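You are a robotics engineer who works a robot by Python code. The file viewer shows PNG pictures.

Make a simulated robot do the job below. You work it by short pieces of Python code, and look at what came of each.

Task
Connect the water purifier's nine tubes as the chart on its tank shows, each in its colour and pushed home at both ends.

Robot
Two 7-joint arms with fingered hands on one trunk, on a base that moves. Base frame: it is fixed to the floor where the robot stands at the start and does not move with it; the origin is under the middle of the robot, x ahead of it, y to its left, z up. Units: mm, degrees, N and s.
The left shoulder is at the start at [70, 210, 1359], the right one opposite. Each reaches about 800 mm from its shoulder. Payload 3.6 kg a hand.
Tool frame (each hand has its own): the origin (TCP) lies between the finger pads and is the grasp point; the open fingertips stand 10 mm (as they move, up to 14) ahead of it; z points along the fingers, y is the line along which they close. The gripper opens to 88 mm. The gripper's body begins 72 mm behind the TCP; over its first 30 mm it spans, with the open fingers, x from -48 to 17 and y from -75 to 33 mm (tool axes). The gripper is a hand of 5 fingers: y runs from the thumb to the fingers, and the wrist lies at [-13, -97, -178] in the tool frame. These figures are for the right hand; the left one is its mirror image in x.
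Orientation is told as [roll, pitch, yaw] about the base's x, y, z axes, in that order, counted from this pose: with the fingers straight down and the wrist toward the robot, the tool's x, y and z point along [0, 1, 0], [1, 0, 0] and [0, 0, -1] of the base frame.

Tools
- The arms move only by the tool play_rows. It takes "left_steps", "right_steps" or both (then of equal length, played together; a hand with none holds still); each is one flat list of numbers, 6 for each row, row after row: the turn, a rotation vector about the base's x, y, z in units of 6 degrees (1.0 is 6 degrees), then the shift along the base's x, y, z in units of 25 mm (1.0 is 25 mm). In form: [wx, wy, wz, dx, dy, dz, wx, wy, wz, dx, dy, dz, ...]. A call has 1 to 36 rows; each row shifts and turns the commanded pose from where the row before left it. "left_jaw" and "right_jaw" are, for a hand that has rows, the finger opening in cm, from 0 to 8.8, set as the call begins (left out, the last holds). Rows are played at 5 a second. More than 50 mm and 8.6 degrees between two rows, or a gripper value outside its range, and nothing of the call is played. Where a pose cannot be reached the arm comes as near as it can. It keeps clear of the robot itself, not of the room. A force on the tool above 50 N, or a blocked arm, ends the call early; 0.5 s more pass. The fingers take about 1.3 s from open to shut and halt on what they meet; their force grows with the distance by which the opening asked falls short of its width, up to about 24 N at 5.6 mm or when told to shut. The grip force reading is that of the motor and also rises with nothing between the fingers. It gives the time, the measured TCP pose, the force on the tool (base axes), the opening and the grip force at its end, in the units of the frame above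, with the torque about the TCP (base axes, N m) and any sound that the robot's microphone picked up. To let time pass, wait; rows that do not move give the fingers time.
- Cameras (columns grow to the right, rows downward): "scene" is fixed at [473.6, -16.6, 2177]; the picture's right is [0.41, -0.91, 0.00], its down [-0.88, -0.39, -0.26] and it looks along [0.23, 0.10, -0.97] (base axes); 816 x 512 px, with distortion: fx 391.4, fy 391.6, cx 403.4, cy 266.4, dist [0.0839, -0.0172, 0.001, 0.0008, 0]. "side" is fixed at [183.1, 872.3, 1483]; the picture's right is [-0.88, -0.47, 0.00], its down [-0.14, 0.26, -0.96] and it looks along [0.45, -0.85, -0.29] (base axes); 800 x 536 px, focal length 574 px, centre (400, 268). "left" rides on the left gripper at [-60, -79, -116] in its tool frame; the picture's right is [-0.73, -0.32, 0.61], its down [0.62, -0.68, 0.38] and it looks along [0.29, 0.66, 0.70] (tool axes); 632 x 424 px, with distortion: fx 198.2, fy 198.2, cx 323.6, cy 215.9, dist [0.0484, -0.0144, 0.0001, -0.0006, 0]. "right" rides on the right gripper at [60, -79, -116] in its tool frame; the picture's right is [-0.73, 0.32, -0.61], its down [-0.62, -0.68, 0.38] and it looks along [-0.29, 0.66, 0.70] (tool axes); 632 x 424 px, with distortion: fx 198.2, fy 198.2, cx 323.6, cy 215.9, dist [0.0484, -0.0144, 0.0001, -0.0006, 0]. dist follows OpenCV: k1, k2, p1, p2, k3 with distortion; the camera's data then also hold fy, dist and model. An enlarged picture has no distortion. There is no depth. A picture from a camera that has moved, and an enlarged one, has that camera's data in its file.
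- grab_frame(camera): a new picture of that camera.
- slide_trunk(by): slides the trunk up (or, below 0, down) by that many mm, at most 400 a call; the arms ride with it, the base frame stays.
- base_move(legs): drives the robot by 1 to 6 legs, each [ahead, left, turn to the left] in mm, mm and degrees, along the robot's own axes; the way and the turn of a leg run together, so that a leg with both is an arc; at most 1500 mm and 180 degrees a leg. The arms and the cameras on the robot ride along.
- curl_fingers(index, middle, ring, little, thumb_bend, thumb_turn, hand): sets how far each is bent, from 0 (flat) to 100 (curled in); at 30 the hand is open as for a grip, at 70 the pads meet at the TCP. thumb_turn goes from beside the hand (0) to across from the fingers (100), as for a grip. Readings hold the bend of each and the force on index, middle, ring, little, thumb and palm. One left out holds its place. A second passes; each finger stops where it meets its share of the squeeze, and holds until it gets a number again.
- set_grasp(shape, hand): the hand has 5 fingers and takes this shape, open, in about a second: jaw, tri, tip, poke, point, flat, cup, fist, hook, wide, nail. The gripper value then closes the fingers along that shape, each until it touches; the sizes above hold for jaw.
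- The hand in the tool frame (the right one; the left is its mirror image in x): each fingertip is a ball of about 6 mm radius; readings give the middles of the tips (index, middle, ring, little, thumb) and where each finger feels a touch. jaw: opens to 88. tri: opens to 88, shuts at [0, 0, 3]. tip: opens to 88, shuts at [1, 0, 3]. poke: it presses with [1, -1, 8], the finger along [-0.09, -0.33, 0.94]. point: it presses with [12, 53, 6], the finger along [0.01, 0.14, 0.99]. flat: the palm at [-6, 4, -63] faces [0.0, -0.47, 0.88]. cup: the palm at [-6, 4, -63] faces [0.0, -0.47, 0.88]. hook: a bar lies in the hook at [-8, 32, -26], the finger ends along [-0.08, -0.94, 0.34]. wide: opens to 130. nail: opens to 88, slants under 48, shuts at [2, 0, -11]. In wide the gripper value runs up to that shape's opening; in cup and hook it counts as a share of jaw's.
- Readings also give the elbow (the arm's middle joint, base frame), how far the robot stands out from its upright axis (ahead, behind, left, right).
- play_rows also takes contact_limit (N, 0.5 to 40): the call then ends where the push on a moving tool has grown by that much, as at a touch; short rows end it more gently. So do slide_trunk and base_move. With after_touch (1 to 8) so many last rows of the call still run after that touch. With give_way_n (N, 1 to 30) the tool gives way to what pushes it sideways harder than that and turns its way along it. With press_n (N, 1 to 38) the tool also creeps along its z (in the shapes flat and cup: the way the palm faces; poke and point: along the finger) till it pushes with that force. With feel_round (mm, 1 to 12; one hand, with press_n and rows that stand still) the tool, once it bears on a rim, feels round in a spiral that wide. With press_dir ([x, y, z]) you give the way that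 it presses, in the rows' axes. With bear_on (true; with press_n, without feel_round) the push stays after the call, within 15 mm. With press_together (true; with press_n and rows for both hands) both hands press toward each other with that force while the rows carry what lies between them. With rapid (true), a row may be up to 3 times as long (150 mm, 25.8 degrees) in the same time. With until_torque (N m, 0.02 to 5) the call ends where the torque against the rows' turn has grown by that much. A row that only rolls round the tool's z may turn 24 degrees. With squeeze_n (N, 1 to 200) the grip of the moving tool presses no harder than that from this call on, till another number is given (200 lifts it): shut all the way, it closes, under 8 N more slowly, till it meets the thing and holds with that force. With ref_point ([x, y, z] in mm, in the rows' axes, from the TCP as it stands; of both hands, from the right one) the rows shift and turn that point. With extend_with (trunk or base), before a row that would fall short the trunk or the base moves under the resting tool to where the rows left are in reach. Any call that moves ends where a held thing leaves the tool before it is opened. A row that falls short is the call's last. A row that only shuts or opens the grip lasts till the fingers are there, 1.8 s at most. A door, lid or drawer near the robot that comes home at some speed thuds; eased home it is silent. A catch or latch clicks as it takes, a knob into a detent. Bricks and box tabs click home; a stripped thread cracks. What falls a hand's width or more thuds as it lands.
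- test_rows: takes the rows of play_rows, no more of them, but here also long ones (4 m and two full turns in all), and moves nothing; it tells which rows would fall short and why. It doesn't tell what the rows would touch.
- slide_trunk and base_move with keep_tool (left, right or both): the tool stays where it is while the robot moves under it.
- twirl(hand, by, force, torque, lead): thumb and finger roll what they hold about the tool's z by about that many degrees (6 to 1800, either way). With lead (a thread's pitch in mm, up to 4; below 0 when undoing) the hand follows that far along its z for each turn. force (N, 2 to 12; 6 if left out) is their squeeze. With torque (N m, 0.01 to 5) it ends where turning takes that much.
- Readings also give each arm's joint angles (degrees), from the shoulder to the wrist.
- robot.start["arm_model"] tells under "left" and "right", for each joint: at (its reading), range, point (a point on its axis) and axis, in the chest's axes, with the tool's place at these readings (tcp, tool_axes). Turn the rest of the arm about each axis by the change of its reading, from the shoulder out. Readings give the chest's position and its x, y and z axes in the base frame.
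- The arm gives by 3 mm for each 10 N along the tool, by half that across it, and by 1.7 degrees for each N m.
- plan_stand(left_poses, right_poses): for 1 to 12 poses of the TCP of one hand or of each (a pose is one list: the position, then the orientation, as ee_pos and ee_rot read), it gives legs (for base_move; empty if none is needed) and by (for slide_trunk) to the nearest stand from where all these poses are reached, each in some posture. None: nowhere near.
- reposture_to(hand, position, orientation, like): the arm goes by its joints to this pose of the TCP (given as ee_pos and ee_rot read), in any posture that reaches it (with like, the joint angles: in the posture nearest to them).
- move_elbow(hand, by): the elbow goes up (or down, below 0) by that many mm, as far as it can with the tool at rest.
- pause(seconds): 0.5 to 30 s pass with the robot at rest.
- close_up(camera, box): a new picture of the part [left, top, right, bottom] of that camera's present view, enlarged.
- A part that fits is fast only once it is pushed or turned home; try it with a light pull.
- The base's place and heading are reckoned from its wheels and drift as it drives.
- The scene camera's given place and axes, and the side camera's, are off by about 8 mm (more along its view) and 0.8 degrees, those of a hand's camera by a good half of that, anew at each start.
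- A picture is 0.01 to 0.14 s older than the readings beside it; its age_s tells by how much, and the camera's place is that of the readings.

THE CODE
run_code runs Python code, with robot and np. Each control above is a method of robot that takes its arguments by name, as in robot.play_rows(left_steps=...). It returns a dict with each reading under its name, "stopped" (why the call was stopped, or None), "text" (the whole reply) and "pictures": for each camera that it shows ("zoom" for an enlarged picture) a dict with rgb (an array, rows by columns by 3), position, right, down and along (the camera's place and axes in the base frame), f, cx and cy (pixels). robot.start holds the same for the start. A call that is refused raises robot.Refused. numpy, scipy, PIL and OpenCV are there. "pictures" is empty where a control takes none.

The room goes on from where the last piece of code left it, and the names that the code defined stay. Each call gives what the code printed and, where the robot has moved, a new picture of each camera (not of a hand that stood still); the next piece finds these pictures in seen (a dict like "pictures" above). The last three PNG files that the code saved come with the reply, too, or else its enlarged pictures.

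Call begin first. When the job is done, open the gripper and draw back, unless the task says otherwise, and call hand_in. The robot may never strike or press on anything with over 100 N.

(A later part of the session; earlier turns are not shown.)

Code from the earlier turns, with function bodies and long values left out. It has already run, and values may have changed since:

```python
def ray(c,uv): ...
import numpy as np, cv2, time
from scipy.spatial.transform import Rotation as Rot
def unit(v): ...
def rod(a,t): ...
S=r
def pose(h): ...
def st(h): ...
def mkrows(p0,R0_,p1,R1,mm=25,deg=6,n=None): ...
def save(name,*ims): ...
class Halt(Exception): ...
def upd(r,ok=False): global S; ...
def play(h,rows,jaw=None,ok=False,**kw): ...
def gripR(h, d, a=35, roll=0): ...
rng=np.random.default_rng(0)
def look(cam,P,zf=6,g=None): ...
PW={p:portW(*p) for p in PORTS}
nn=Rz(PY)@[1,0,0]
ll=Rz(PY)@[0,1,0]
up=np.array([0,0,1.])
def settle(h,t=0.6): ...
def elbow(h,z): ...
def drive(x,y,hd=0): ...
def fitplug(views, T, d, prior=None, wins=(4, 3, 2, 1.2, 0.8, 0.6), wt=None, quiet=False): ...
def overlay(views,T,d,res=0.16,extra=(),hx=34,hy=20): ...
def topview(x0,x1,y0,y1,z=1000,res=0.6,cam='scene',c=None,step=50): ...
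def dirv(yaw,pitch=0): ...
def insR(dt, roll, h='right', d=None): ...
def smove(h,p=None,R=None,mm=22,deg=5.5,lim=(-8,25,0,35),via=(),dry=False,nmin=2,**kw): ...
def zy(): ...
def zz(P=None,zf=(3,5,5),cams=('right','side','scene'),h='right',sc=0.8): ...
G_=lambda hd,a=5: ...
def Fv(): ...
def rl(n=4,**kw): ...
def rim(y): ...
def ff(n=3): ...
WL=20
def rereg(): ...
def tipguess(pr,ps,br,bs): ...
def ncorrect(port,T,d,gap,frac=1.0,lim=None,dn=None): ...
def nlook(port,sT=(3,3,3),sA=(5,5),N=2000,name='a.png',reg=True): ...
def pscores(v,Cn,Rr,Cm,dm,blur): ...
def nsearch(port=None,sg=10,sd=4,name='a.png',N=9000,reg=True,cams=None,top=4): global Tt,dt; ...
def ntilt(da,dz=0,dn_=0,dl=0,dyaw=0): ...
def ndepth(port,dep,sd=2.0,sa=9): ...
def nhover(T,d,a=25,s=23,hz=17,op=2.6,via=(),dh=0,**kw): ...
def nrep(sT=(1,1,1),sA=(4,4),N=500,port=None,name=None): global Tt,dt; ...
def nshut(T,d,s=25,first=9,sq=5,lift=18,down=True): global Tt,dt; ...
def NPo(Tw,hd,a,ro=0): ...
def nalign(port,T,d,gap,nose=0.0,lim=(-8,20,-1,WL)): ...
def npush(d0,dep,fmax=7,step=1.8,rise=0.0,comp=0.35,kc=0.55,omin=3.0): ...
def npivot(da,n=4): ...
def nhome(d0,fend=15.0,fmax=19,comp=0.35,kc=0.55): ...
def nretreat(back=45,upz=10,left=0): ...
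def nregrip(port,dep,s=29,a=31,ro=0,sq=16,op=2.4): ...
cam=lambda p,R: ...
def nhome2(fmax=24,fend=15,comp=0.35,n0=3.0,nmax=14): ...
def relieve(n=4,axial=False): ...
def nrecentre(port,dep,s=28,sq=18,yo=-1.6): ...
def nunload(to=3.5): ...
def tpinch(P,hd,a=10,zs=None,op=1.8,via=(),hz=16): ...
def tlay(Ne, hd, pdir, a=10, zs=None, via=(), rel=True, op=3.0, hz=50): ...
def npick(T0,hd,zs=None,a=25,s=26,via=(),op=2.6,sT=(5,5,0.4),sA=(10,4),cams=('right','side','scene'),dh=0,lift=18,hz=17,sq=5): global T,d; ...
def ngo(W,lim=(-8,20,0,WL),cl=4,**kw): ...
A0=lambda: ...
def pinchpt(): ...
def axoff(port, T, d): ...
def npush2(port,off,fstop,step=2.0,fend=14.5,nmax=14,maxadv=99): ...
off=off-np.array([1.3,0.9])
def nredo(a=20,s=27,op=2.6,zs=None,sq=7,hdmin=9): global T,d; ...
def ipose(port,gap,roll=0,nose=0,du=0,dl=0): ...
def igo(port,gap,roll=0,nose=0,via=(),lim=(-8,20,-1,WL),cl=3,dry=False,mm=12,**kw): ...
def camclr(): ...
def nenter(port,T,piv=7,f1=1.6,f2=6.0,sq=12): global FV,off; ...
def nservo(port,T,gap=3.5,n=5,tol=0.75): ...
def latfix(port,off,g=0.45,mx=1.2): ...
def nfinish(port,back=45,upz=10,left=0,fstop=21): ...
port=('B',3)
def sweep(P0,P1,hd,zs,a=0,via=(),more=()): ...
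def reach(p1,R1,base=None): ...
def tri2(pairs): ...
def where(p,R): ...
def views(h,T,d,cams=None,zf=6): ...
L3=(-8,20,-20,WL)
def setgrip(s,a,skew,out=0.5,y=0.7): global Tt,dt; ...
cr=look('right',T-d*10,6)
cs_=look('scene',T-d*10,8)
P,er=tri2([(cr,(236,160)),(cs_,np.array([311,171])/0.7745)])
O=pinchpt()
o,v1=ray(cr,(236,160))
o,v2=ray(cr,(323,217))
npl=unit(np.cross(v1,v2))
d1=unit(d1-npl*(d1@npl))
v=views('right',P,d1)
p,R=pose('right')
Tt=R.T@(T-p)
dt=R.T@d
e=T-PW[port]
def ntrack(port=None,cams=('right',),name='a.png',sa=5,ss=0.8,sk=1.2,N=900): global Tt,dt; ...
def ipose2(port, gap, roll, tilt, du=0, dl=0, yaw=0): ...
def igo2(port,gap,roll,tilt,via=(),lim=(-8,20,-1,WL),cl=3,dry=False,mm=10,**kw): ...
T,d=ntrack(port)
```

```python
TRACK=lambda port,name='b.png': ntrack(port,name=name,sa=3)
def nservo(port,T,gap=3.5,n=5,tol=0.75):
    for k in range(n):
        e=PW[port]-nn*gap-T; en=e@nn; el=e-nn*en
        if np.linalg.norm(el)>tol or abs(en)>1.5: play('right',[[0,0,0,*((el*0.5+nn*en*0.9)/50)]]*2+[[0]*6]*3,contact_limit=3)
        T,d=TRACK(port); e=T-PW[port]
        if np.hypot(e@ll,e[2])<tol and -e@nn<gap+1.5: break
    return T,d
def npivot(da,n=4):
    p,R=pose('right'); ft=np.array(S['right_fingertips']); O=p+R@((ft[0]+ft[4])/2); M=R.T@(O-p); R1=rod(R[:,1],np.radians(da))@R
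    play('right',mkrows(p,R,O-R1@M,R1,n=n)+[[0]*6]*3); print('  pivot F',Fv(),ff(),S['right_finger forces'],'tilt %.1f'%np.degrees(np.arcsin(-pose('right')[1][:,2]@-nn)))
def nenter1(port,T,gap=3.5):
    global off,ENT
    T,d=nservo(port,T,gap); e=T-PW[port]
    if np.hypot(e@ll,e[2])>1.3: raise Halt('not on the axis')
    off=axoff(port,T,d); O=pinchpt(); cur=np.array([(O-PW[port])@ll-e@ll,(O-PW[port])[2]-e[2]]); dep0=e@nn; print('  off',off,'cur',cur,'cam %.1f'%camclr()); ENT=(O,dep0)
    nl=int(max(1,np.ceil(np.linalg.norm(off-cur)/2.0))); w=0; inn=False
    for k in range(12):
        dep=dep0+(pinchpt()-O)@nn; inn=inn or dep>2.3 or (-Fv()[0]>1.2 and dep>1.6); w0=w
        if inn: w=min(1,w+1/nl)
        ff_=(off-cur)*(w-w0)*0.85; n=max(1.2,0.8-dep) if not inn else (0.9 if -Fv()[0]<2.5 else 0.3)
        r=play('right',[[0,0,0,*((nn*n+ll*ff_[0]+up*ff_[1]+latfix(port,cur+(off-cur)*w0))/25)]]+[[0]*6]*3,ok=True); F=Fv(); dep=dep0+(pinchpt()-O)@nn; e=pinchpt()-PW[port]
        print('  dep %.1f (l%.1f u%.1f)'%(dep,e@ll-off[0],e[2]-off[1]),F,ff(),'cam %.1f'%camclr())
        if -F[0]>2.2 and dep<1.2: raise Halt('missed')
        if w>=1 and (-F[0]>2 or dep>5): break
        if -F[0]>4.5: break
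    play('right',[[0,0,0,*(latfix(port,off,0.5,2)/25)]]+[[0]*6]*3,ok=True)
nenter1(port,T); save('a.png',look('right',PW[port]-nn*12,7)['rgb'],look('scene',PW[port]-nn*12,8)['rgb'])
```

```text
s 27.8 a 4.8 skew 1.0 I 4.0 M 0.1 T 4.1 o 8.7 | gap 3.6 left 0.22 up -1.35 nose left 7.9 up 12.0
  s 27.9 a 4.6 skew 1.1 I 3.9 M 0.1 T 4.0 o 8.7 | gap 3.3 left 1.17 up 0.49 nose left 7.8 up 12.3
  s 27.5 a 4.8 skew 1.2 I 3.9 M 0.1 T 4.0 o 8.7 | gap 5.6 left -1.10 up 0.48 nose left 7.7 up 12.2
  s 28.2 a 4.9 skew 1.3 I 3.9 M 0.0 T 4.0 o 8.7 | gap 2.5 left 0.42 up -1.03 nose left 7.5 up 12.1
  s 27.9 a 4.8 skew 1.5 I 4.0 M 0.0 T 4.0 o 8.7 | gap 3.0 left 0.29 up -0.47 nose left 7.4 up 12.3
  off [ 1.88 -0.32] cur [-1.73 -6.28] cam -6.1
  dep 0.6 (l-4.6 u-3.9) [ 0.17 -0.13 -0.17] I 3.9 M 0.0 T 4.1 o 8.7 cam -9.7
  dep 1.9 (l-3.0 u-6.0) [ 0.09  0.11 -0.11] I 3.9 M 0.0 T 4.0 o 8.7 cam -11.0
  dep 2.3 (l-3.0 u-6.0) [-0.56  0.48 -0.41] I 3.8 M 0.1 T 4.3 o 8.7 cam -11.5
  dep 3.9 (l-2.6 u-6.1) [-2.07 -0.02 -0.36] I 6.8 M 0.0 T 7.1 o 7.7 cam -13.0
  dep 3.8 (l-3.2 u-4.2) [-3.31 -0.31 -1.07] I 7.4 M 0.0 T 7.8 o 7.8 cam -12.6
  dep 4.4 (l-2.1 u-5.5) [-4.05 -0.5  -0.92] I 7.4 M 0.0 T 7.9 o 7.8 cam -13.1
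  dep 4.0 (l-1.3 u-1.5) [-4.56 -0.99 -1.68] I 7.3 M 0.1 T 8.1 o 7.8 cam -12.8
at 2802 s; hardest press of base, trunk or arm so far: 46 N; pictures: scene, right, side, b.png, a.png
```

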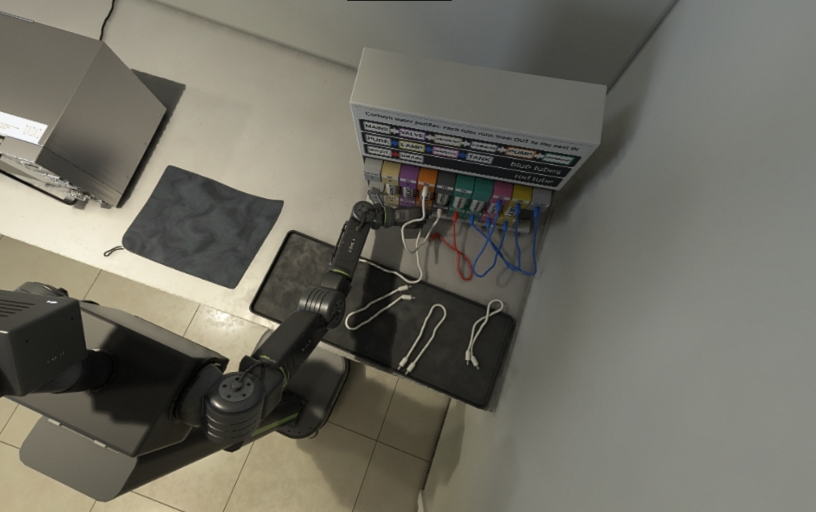

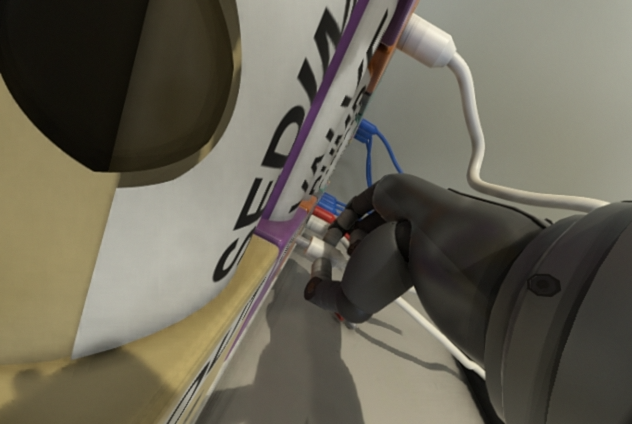

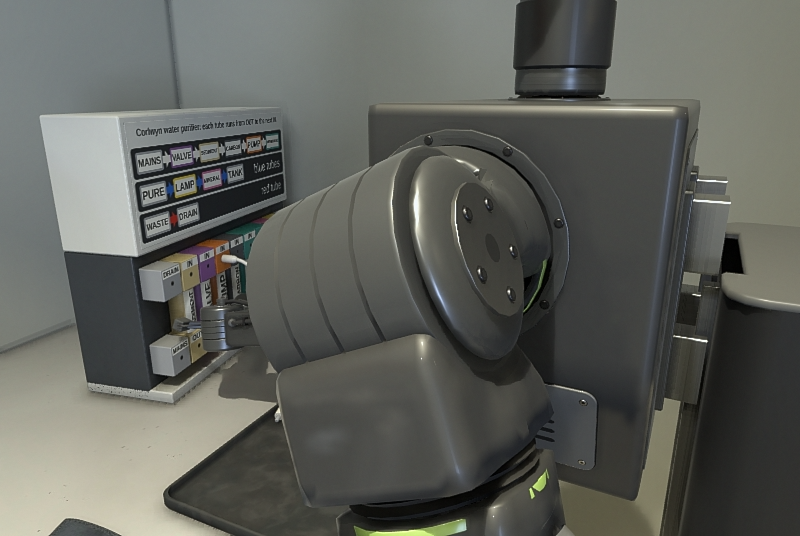

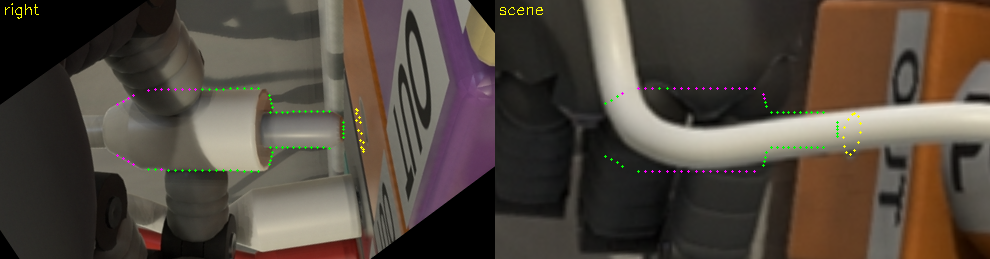

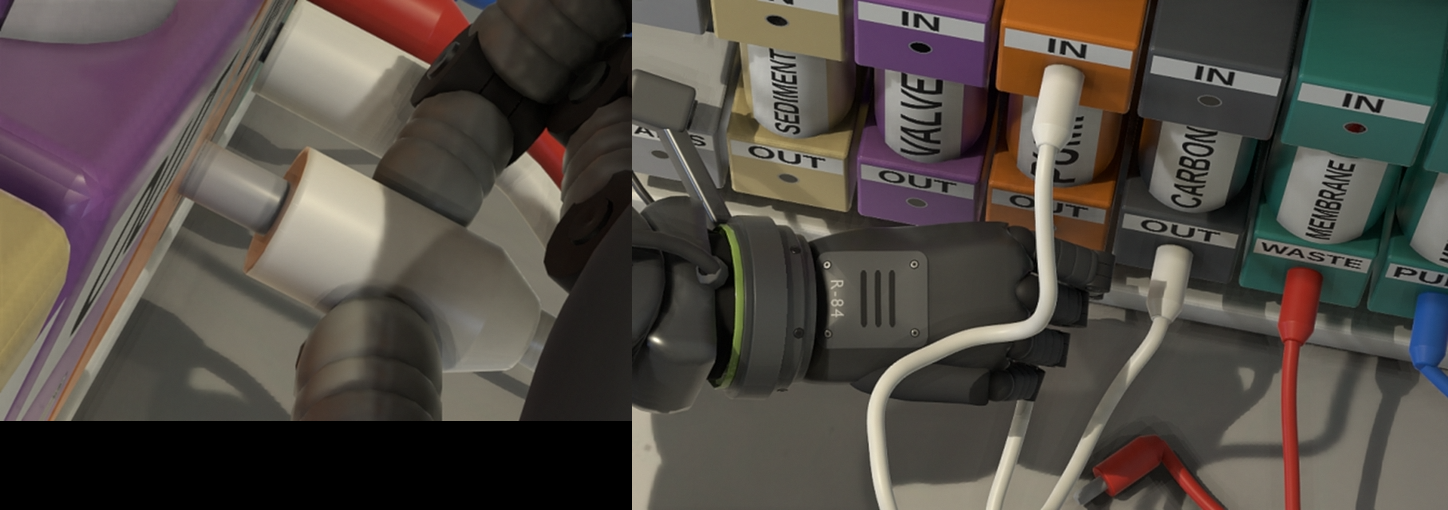

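```python
upd(robot.pause(seconds=0.5)); st('right')
def nin(port,dep,cams=('right',),name='a.png',sa=8,sd=1.5):
    v=views('right',PW[port]+nn*dep,nn,cams); N=4000; x=rng.standard_normal((N,2))*np.radians(sa); Rr=Rot.from_rotvec(x[:,:1]*ll+x[:,1:2]*up).as_matrix(); dd=Rr@nn
    Tn=PW[port]+dd*(dep+rng.standard_normal((N,1))*sd)+rng.standard_normal((N,3))*0.3; sc_=pscores(v,Tn-dd*22,Rr,PW[port]+nn*(dep-22),nn,0.6); i=sc_.argmax()
    pr=lambda T_,d_: np.r_[((T_-d_*((T_-PW[port])@nn)-PW[port])@ll)/0.4,(T_-d_*((T_-PW[port])@nn)-PW[port])[2]/0.5]
    T,d=fitplug(v,Tn[i],dd[i],pr,wins=(1.2,0.8,0.6),quiet=True); e=T-PW[port]; O=pinchpt()-PW[port]
    print('  depth %.1f nose left %.1f up %.1f | pinch n %.1f l %.1f u %.1f | off'%(e@nn,np.degrees(np.arcsin(d@ll)),np.degrees(np.arcsin(d[2])),O@nn,O@ll,O[2]),axoff(port,T,d),Fv())
    if name: save(name,overlay(v,T,d,res=0.13,hx=35,hy=20))
    return T,d
T,d=nin(port,2.5); print(off)
```

```text
right t 2802.5 p [916.8, 93.8, 1051.5] rot [18.8, -35.3, -77.1] F [-2.9, -1.6, -1.5] M [-0.01, -0.04, 0.0] open 7.6 grip 9.2 
   q [44.5, 3.8, -18.0, 38.6, -61.2, -67.9, 109.0] elbow [524.1, 215.9, 1199.5]
  depth 5.2 nose left -1.8 up 0.2 | pinch n -22.2 l 1.9 u -0.4 | off [0.83 1.3 ] [-3.72 -0.39 -1.48]
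[ 1.88 -0.32]
at 2803 s; hardest press of base, trunk or arm so far: 46 N; pictures: scene, side, a.png
```

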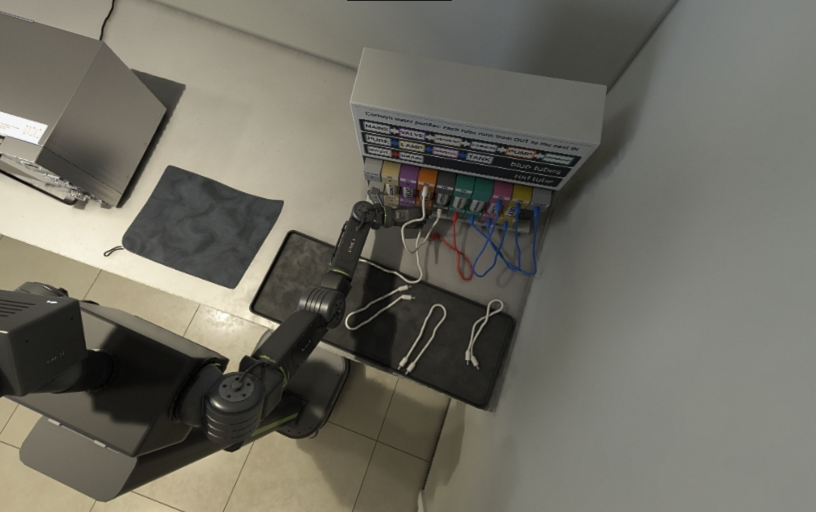

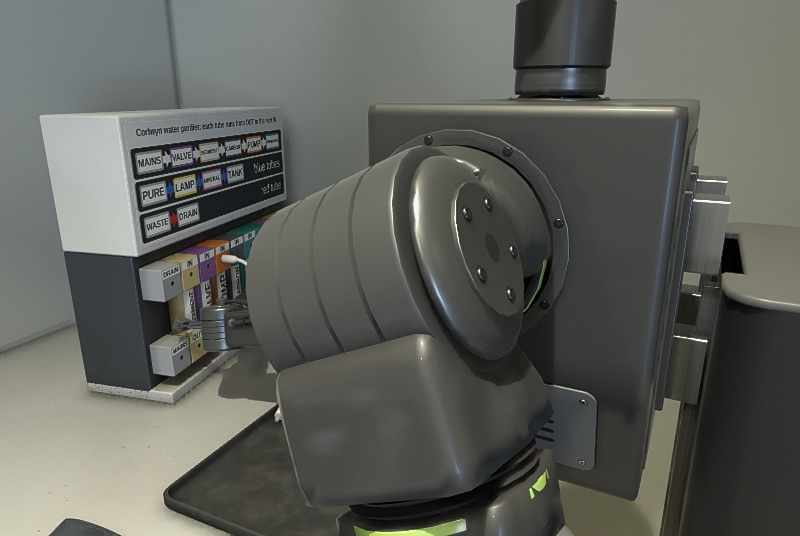

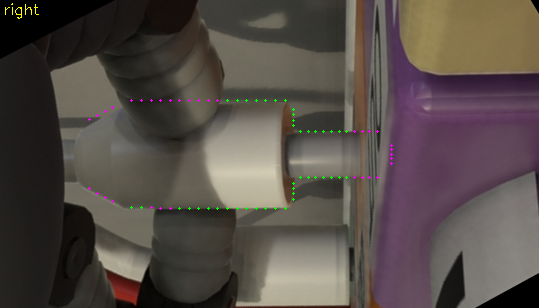

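```python
off=np.array([2.9,0.3]); play('right',[[0,0,0,*(latfix(port,off,0.6,2)/25)]]+[[0]*6]*3,ok=True); npivot(11,n=5); print(where(*pose('right')))
play('right',[[0]*6]*3,0,squeeze_n=12); res=npush2(port,off,6.0,step=1.6,maxadv=4.5); T,d=nin(port,6); st('right'); save('b.png',look('right',PW[port]-nn*12,7)['rgb'])
```

```text
pivot F [-2.3  -0.37 -1.85] I 7.3 M 0.0 T 8.4 o 7.6 [7.3, 0.0, 0.1, 0.0, 8.4, 0.1] tilt 30.0
cam clr 10 col 0.16 up 57 | wrist clr 68 col -0.11 up 59 | base clr 46 col 1.15 up 41 | thumb clr 27 col 2.11 up 9
c1.6 n-20.3 (l-2.1 u1.0) Fn -4.6 Fl -0.3 Fu -2.0 I 9.9 M 0.1 T 10.9 o 7.7
c3.2 n-19.1 (l0.1 u0.6) Fn -5.7 Fl -1.5 Fu -1.9 I 10.4 M 0.0 T 10.4 o 7.7
c4.8 n-18.8 (l-1.6 u-0.9) Fn -6.3 Fl -1.6 Fu -1.3 I 10.7 M 0.0 T 10.4 o 7.7
force [10.7, 0.0, 0.0, 0.0, 10.4, 0.1]
  depth 7.8 nose left 2.3 up -1.3 | pinch n -18.8 l 1.3 u -0.6 | off [1.71 0.03] [-6.31 -1.61 -1.3 ]
right t 2808.5 p [921.3, 94.3, 1052.1] rot [29.8, -35.0, -77.3] F [-7.1, -3.2, -1.0] M [0.02, -0.06, 0.04] open 7.7 grip 11.5 
   q [38.5, 7.0, -19.1, 47.5, -61.8, -61.3, 115.0] elbow [503.0, 199.5, 1180.2]
at 2809 s; hardest press of base, trunk or arm so far: 46 N; pictures: scene, right, side, a.png, b.png
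```

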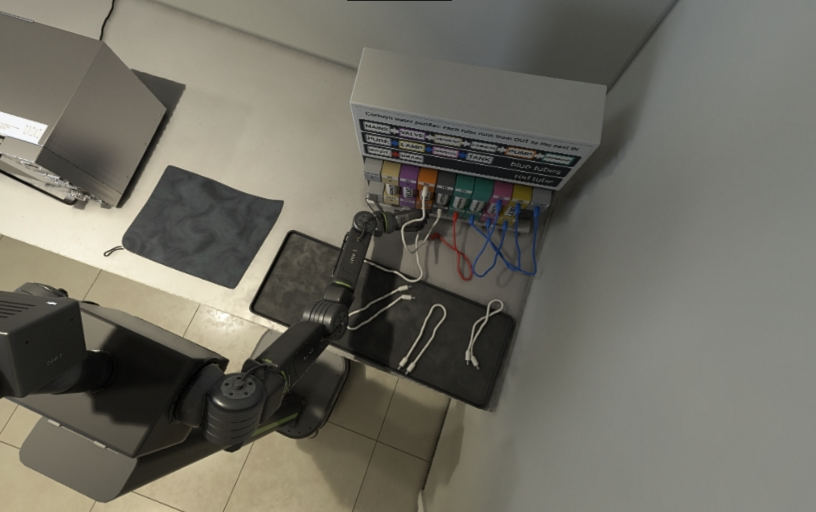

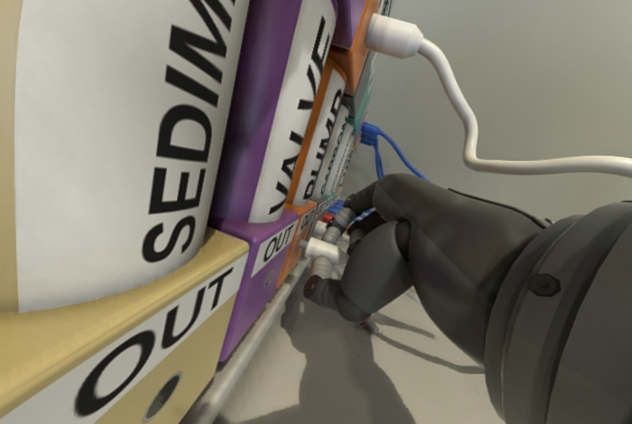

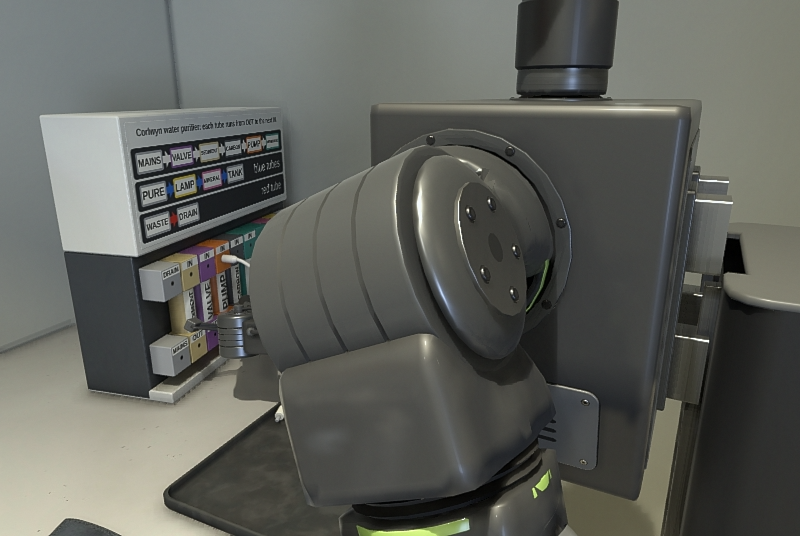

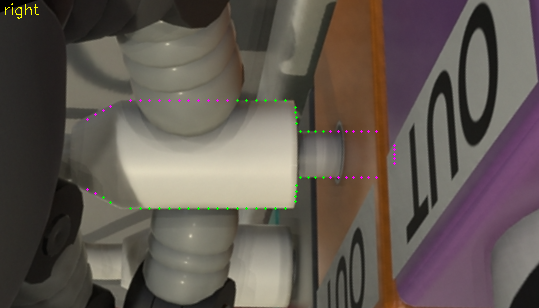

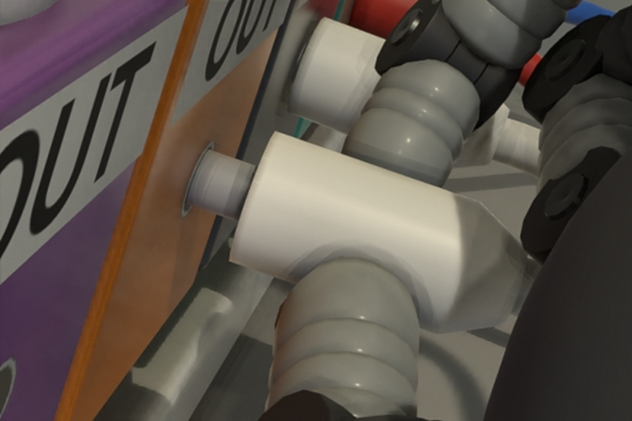

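```python
def nretreat(back=45,upz=10,left=0):
    p,R=pose('right'); u=-unit(R[:,2]-nn*(R[:,2]@nn))
    smove('right',p+u*22+up*upz-nn*back+ll*left,R,via=[(p+u*10-nn*3,R),(p+u*22-nn*12,R)],mm=8,lim=(-8,20,-12,WL),contact_limit=3,ok=True); settle('right',0.5)
off=np.array([1.6,0.0]); nfinish(port,back=25,upz=5,left=45)
```

```text
>> heard: snap
c2.0 n-18.5 (l1.4 u-0.2) Fn -8.5 Fl 0.3 Fu -2.2 I 17.6 M 0.0 T 19.7 o 7.0
c4.0 n-16.7 (l1.4 u-0.5) Fn -11.0 Fl 1.0 Fu -2.6 I 17.6 M 0.0 T 20.6 o 7.0
c6.0 n-15.2 (l1.7 u-0.7) Fn -13.9 Fl 2.6 Fu -3.5 I 17.1 M 0.0 T 21.8 o 7.0
c8.0 n-13.9 (l0.9 u-0.6) Fn -13.3 Fl 4.1 Fu -3.1 I 16.9 M 0.1 T 22.6 o 6.9
c10.0 n-12.1 (l1.0 u0.6) Fn -13.5 Fl 3.2 Fu -4.3 I 16.4 M 0.0 T 22.7 o 6.8 SNAP
c12.0 n-10.5 (l0.9 u0.3) Fn -16.9 Fl 4.5 Fu -4.6 I 17.4 M 0.0 T 24.2 o 7.0
home [17.4, 0.0, 0.1, 0.1, 24.2, 0.0]
  unloaded [-1.69  3.06 -2.37]
  tips [[2.0, 16.2, -10.6], [-6.8, -2.6, -38.9], [1.0, -16.6, -11.5]] touch [[-7.7, -0.9, -21.1], [2.3, -11.0, -11.4]] f [0.0, 1.0, 0.0, 0.0, 1.5, 0.0] open 19.8 grip 0.0 t 2818.8
reloc [('B1', 0.98), ('B2', 0.94), ('T2', 0.88)] change [ 0.69  1.35 -1.32 -0.03] rms 0.04
fit T [ 948.99  109.08 1058.8 ] d [ 0.97  0.24 -0.  ] yaw 13.9 pitch -0.1 ['right 42/42/75', 'side 0/0/71', 'scene 37/37/71']
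('B', 3) depth 12.74
at 2823 s; hardest press of base, trunk or arm so far: 46 N; pictures: scene, right, side, b.png, a.png
```

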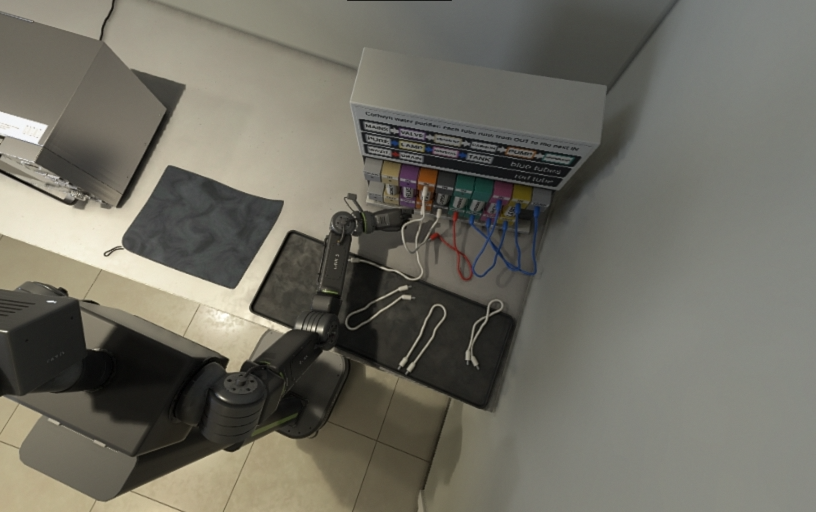

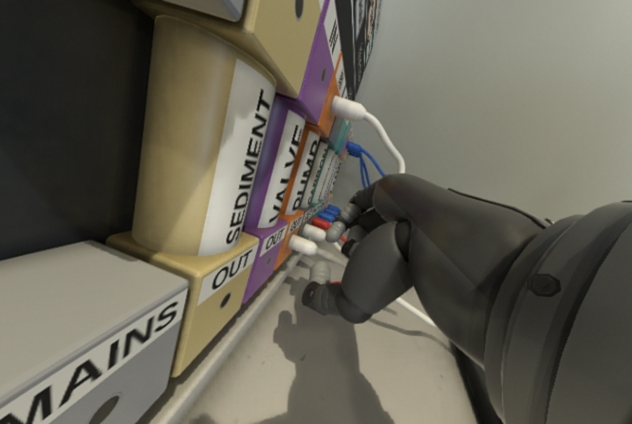

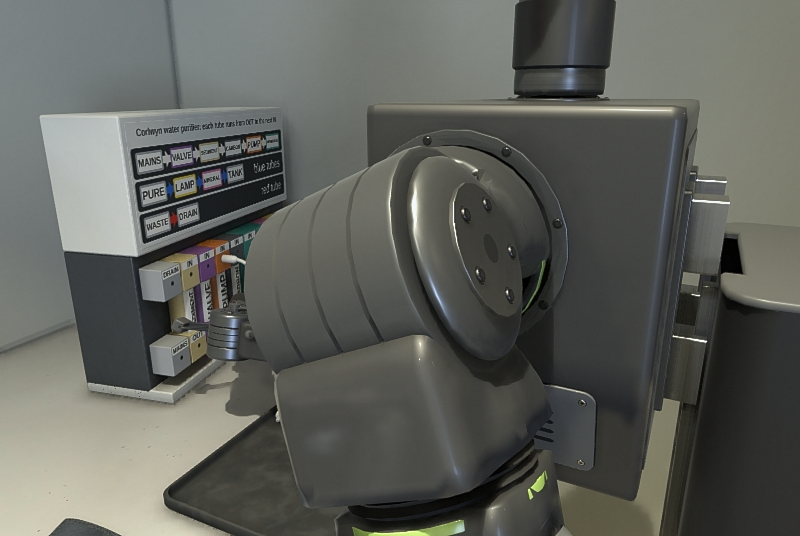

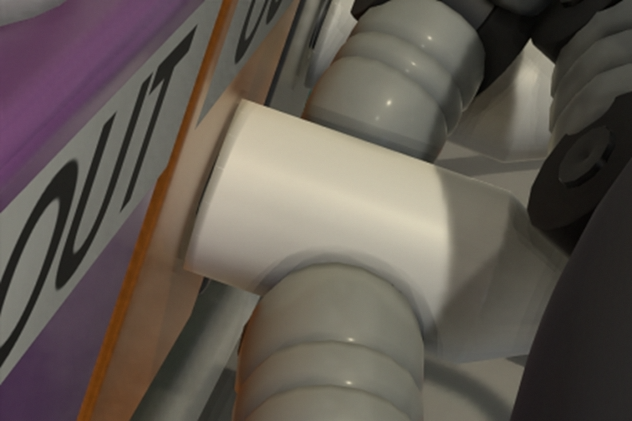

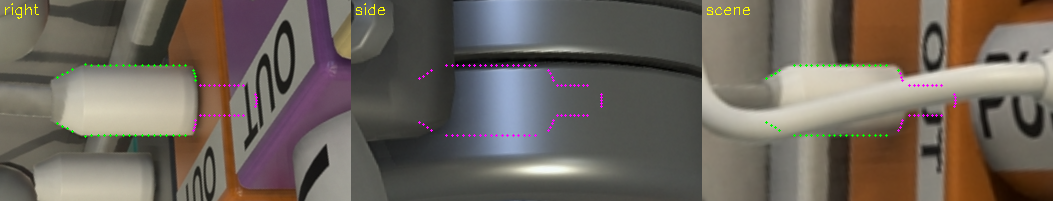

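```python
p,R=pose('right'); smove('right',[740,240,1100],G_(70,15),via=[(p+ll*55-nn*35+up*10,gripR('right',dirv(20),25,-15)),([790,240,1100],G_(45,18))],contact_limit=3,ok=True)
drive(205,370,-0.4); smove('right',[700,215,1085],G_(100,10)); settle('right',0.5); rereg(); st('right'); CAMS=('right','side','scene')
port=('T',5); save('a.png',topview(600,820,100,360,z=zy()+7,res=0.35,cam='right'),topview(600,820,0,360,z=zy()+7,res=0.5,cam='side'))
```

```text
Traceback (most recent call last):
  File "code514", line 1, in <module>
    p,R=pose('right'); smove('right',[740,240,1100],G_(70,15),via=[(p+ll*55-nn*35+up*10,gripR('right',dirv(20),25,-15)),([790,240,1100],G_(45,18))],contact_limit=3,ok=True)
                       ~~~~~^^^^^^^^^^^^^^^^^^^^^^^^^^^^^^^^^^^^^^^^^^^^^^^^^^^^^^^^^^^^^^^^^^^^^^^^^^^^^^^^^^^^^^^^^^^^^^^^^^^^^^^^^^^^^^^^^^^^^^^^^^^^^^^^^^^^^^^^^^^^^^^^
  File "code66", line 17, in smove
    if 'every row is in reach' not in t: raise Halt(t)
                                         ^^^^^^^^^^^^^
Halt: right hand would fall short: row 10, 11, 14, 15, 16 (row 10: the arm would meet the robot's body; short by 12.0 mm and 4.0 degrees; another posture of the arm reaches the last pose; with extend_with the robot looks for a place from which the rows are in reach)
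at 2823 s; hardest press of base, trunk or arm so far: 46 N; pictures: scene, side
```

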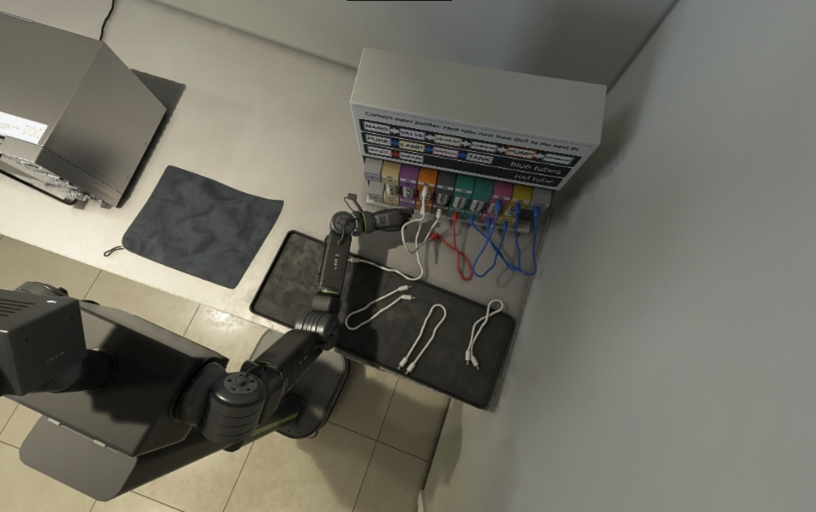

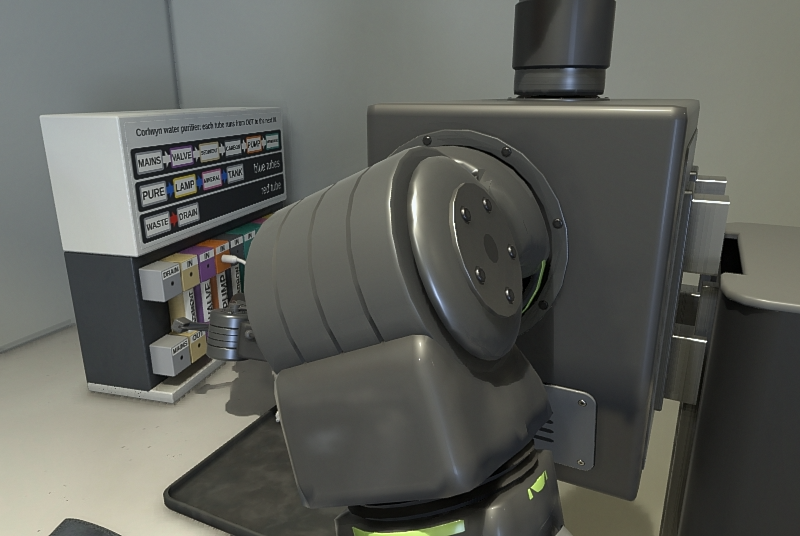

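```python
p,R=pose('right'); smove('right',[825,205,1085],gripR('right',dirv(35),22,-8),via=[(p+ll*35-nn*12+up*6,R)],contact_limit=3,ok=True); elbow('right',1330); st('right')
smove('right',[740,250,1100],G_(75,15)); drive(205,370,-0.4); smove('right',[700,215,1085],G_(100,10)); settle('right',0.5); rereg(); st('right'); CAMS=('right','side','scene')
port=('T',5); save('a.png',topview(600,820,100,360,z=zy()+7,res=0.35,cam='right'),topview(600,820,0,360,z=zy()+7,res=0.5,cam='side'))
```

```text
>> right hand out of reach, approached as far as the arm can: row 1
right t 2827.9 p [826.7, 205.4, 1084.9] rot [21.9, -8.1, -55.2] F [-0.9, -0.3, 0.3] M [0.01, 0.0, 0.0] open 18.8 grip 0.0 
   q [20.7, 7.8, -12.8, 98.3, -21.4, -79.8, 70.7] elbow [427.5, 193.9, 1126.6]
Traceback (most recent call last):
  File "code515", line 2, in <module>
    smove('right',[740,250,1100],G_(75,15)); drive(205,370,-0.4); smove('right',[700,215,1085],G_(100,10)); settle('right',0.5); rereg(); st('right'); CAMS=('right','side','scene')
    ~~~~~^^^^^^^^^^^^^^^^^^^^^^^^^^^^^^^^^^
  File "code66", line 17, in smove
    if 'every row is in reach' not in t: raise Halt(t)
                                         ^^^^^^^^^^^^^
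Halt: right hand would fall short: row 7, 8, 9, 10 (row 7: the arm would meet the robot's body; short by 11.0 mm and 5.0 degrees; another posture of the arm reaches the last pose; with extend_with the robot looks for a place from which the rows are in reach)
at 2828 s; hardest press of base, trunk or arm so far: 46 N; pictures: scene, right, side
```

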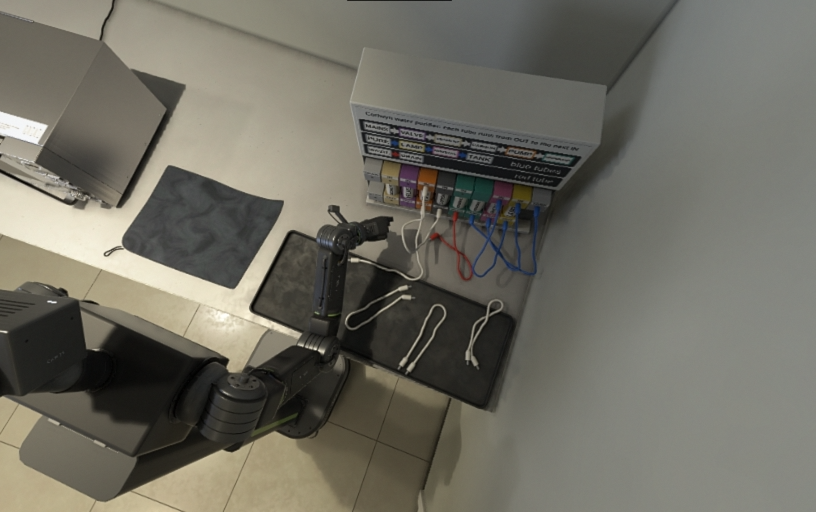

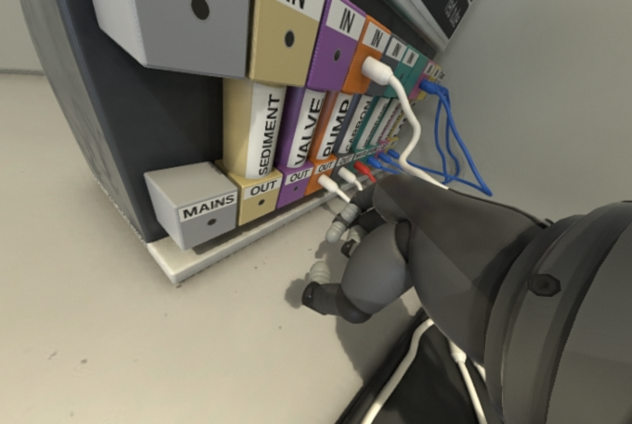

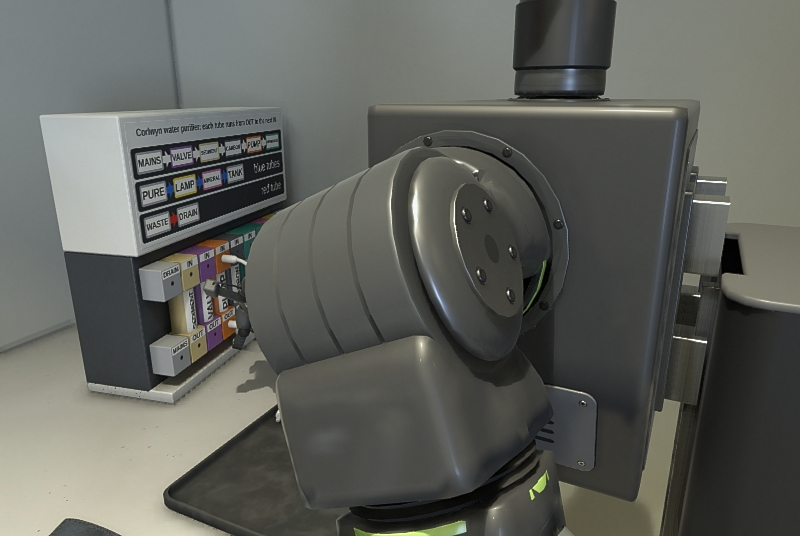

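```python
smove('right',[825,235,1080],G_(70,22)); elbow('right',1330); st('right')
smove('right',[740,260,1100],G_(85,15)); drive(205,370,-0.4); smove('right',[700,215,1085],G_(100,10)); settle('right',0.5); rereg(); st('right'); CAMS=('right','side','scene')
port=('T',5); save('a.png',topview(600,820,100,360,z=zy()+7,res=0.35,cam='right'),topview(600,820,0,360,z=zy()+7,res=0.5,cam='side'))
```

```text
right t 2832.4 p [823.1, 234.3, 1079.7] rot [22.5, 0.0, -20.0] F [-0.1, 0.7, -0.2] M [-0.01, -0.01, -0.01] open 18.8 grip 0.1 
   q [71.6, 50.8, -94.0, 96.1, 37.7, -45.2, 95.6] elbow [495.2, 8.8, 1333.3]
base [204.6, 370.1, -0.3]
reloc [('T0', 0.98), ('T1', 0.98), ('T2', 0.95), ('T4', 0.76), ('T5', 0.95), ('B0', 1.0), ('B1', 0.99)] change [1.2  1.94 0.26 0.02] rms 0.06
reloc [('T0', 0.98), ('T1', 0.98), ('T2', 0.96), ('B0', 0.99)] change [ 0.06  0.01 -0.08  0.01] rms 0.04
right t 2838.5 p [700.6, 213.4, 1086.7] rot [10.1, 0.0, 9.9] F [0.2, -0.3, 0.1] M [0.01, 0.01, 0.01] open 18.8 grip 0.0 
   q [76.8, 56.1, -101.4, 116.2, 40.2, -47.3, 73.2] elbow [459.5, -81.0, 1349.6]
at 2838 s; hardest press of base, trunk or arm so far: 46 N; pictures: scene, right, left, side, a.png
```

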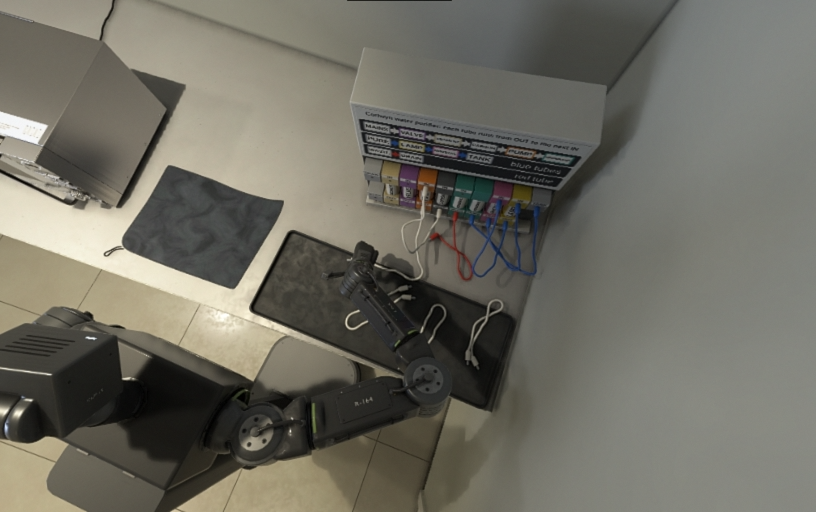

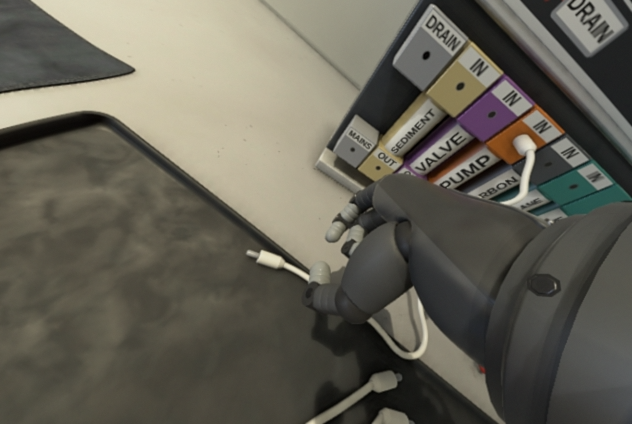

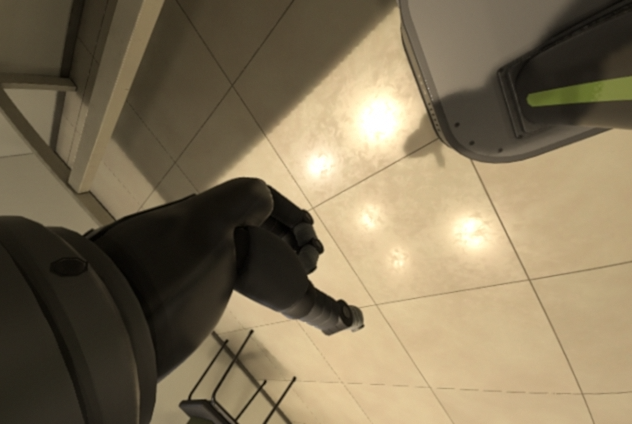

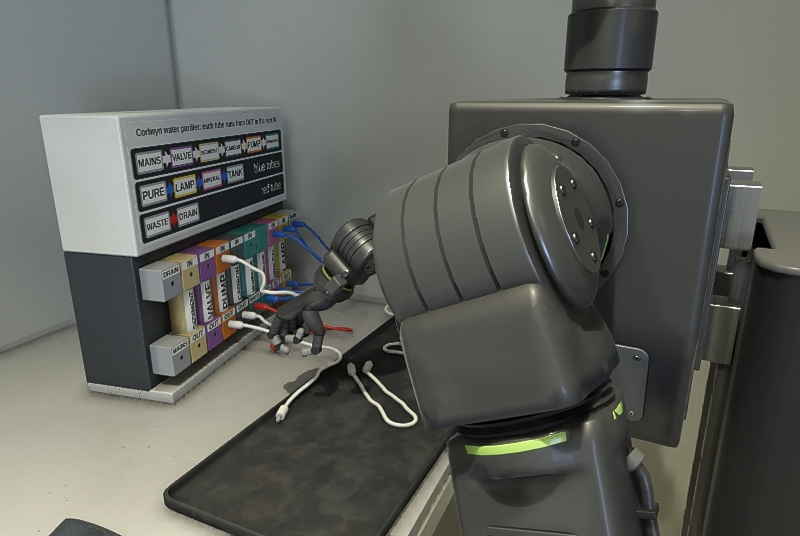

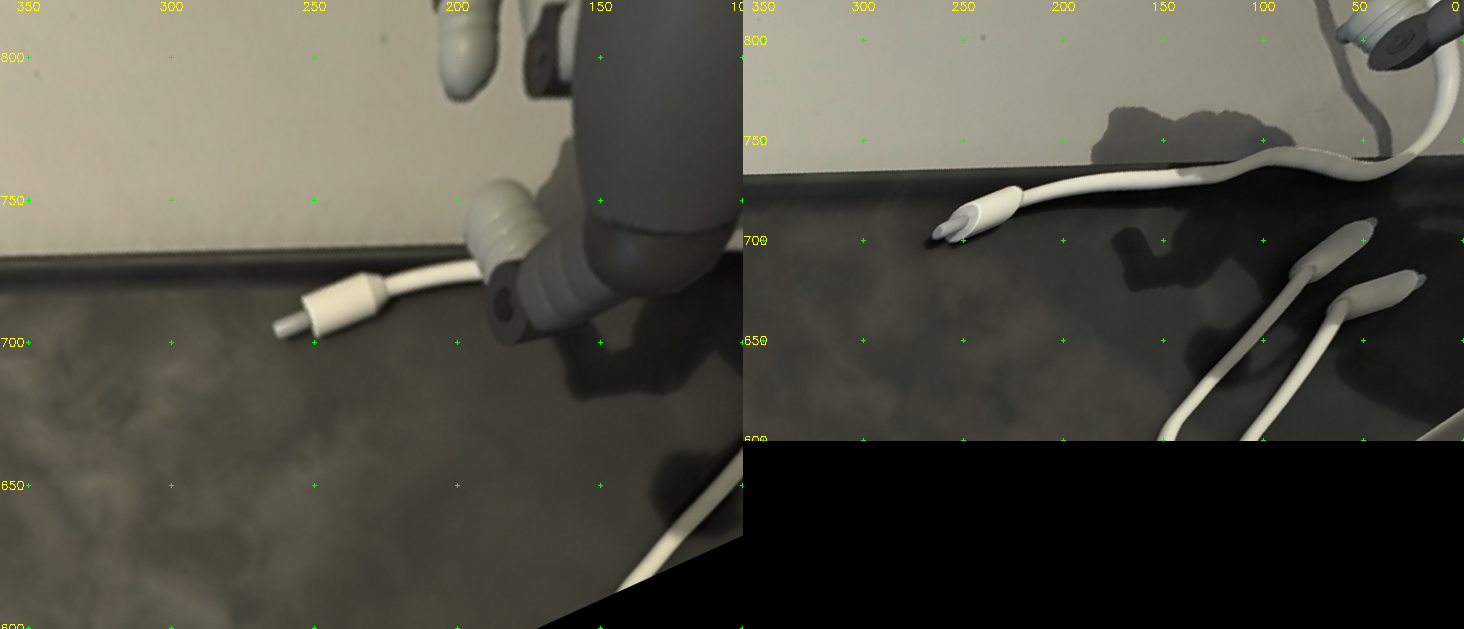

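```python
smove('right',[735,120,1075],G_(88,10)); settle('right',0.5); rl(srch=9)
print(rim(170),rim(100))
save('a.png',np.vstack([topview(690,770,40,280,z=1008,res=0.22,cam=c,step=20) for c in ('right','side','scene')]))
```

```text
reloc [('T2', 0.94), ('B1', 0.99), ('B0', 0.99), ('B2', 0.97)] change [-0.53 -0.16  0.1  -0.  ] rms 0.03
[ 728.74  170.   1007.  ] [ 730.67  100.   1007.  ]
at 2842 s; hardest press of base, trunk or arm so far: 46 N; pictures: scene, right, side, a.png
```

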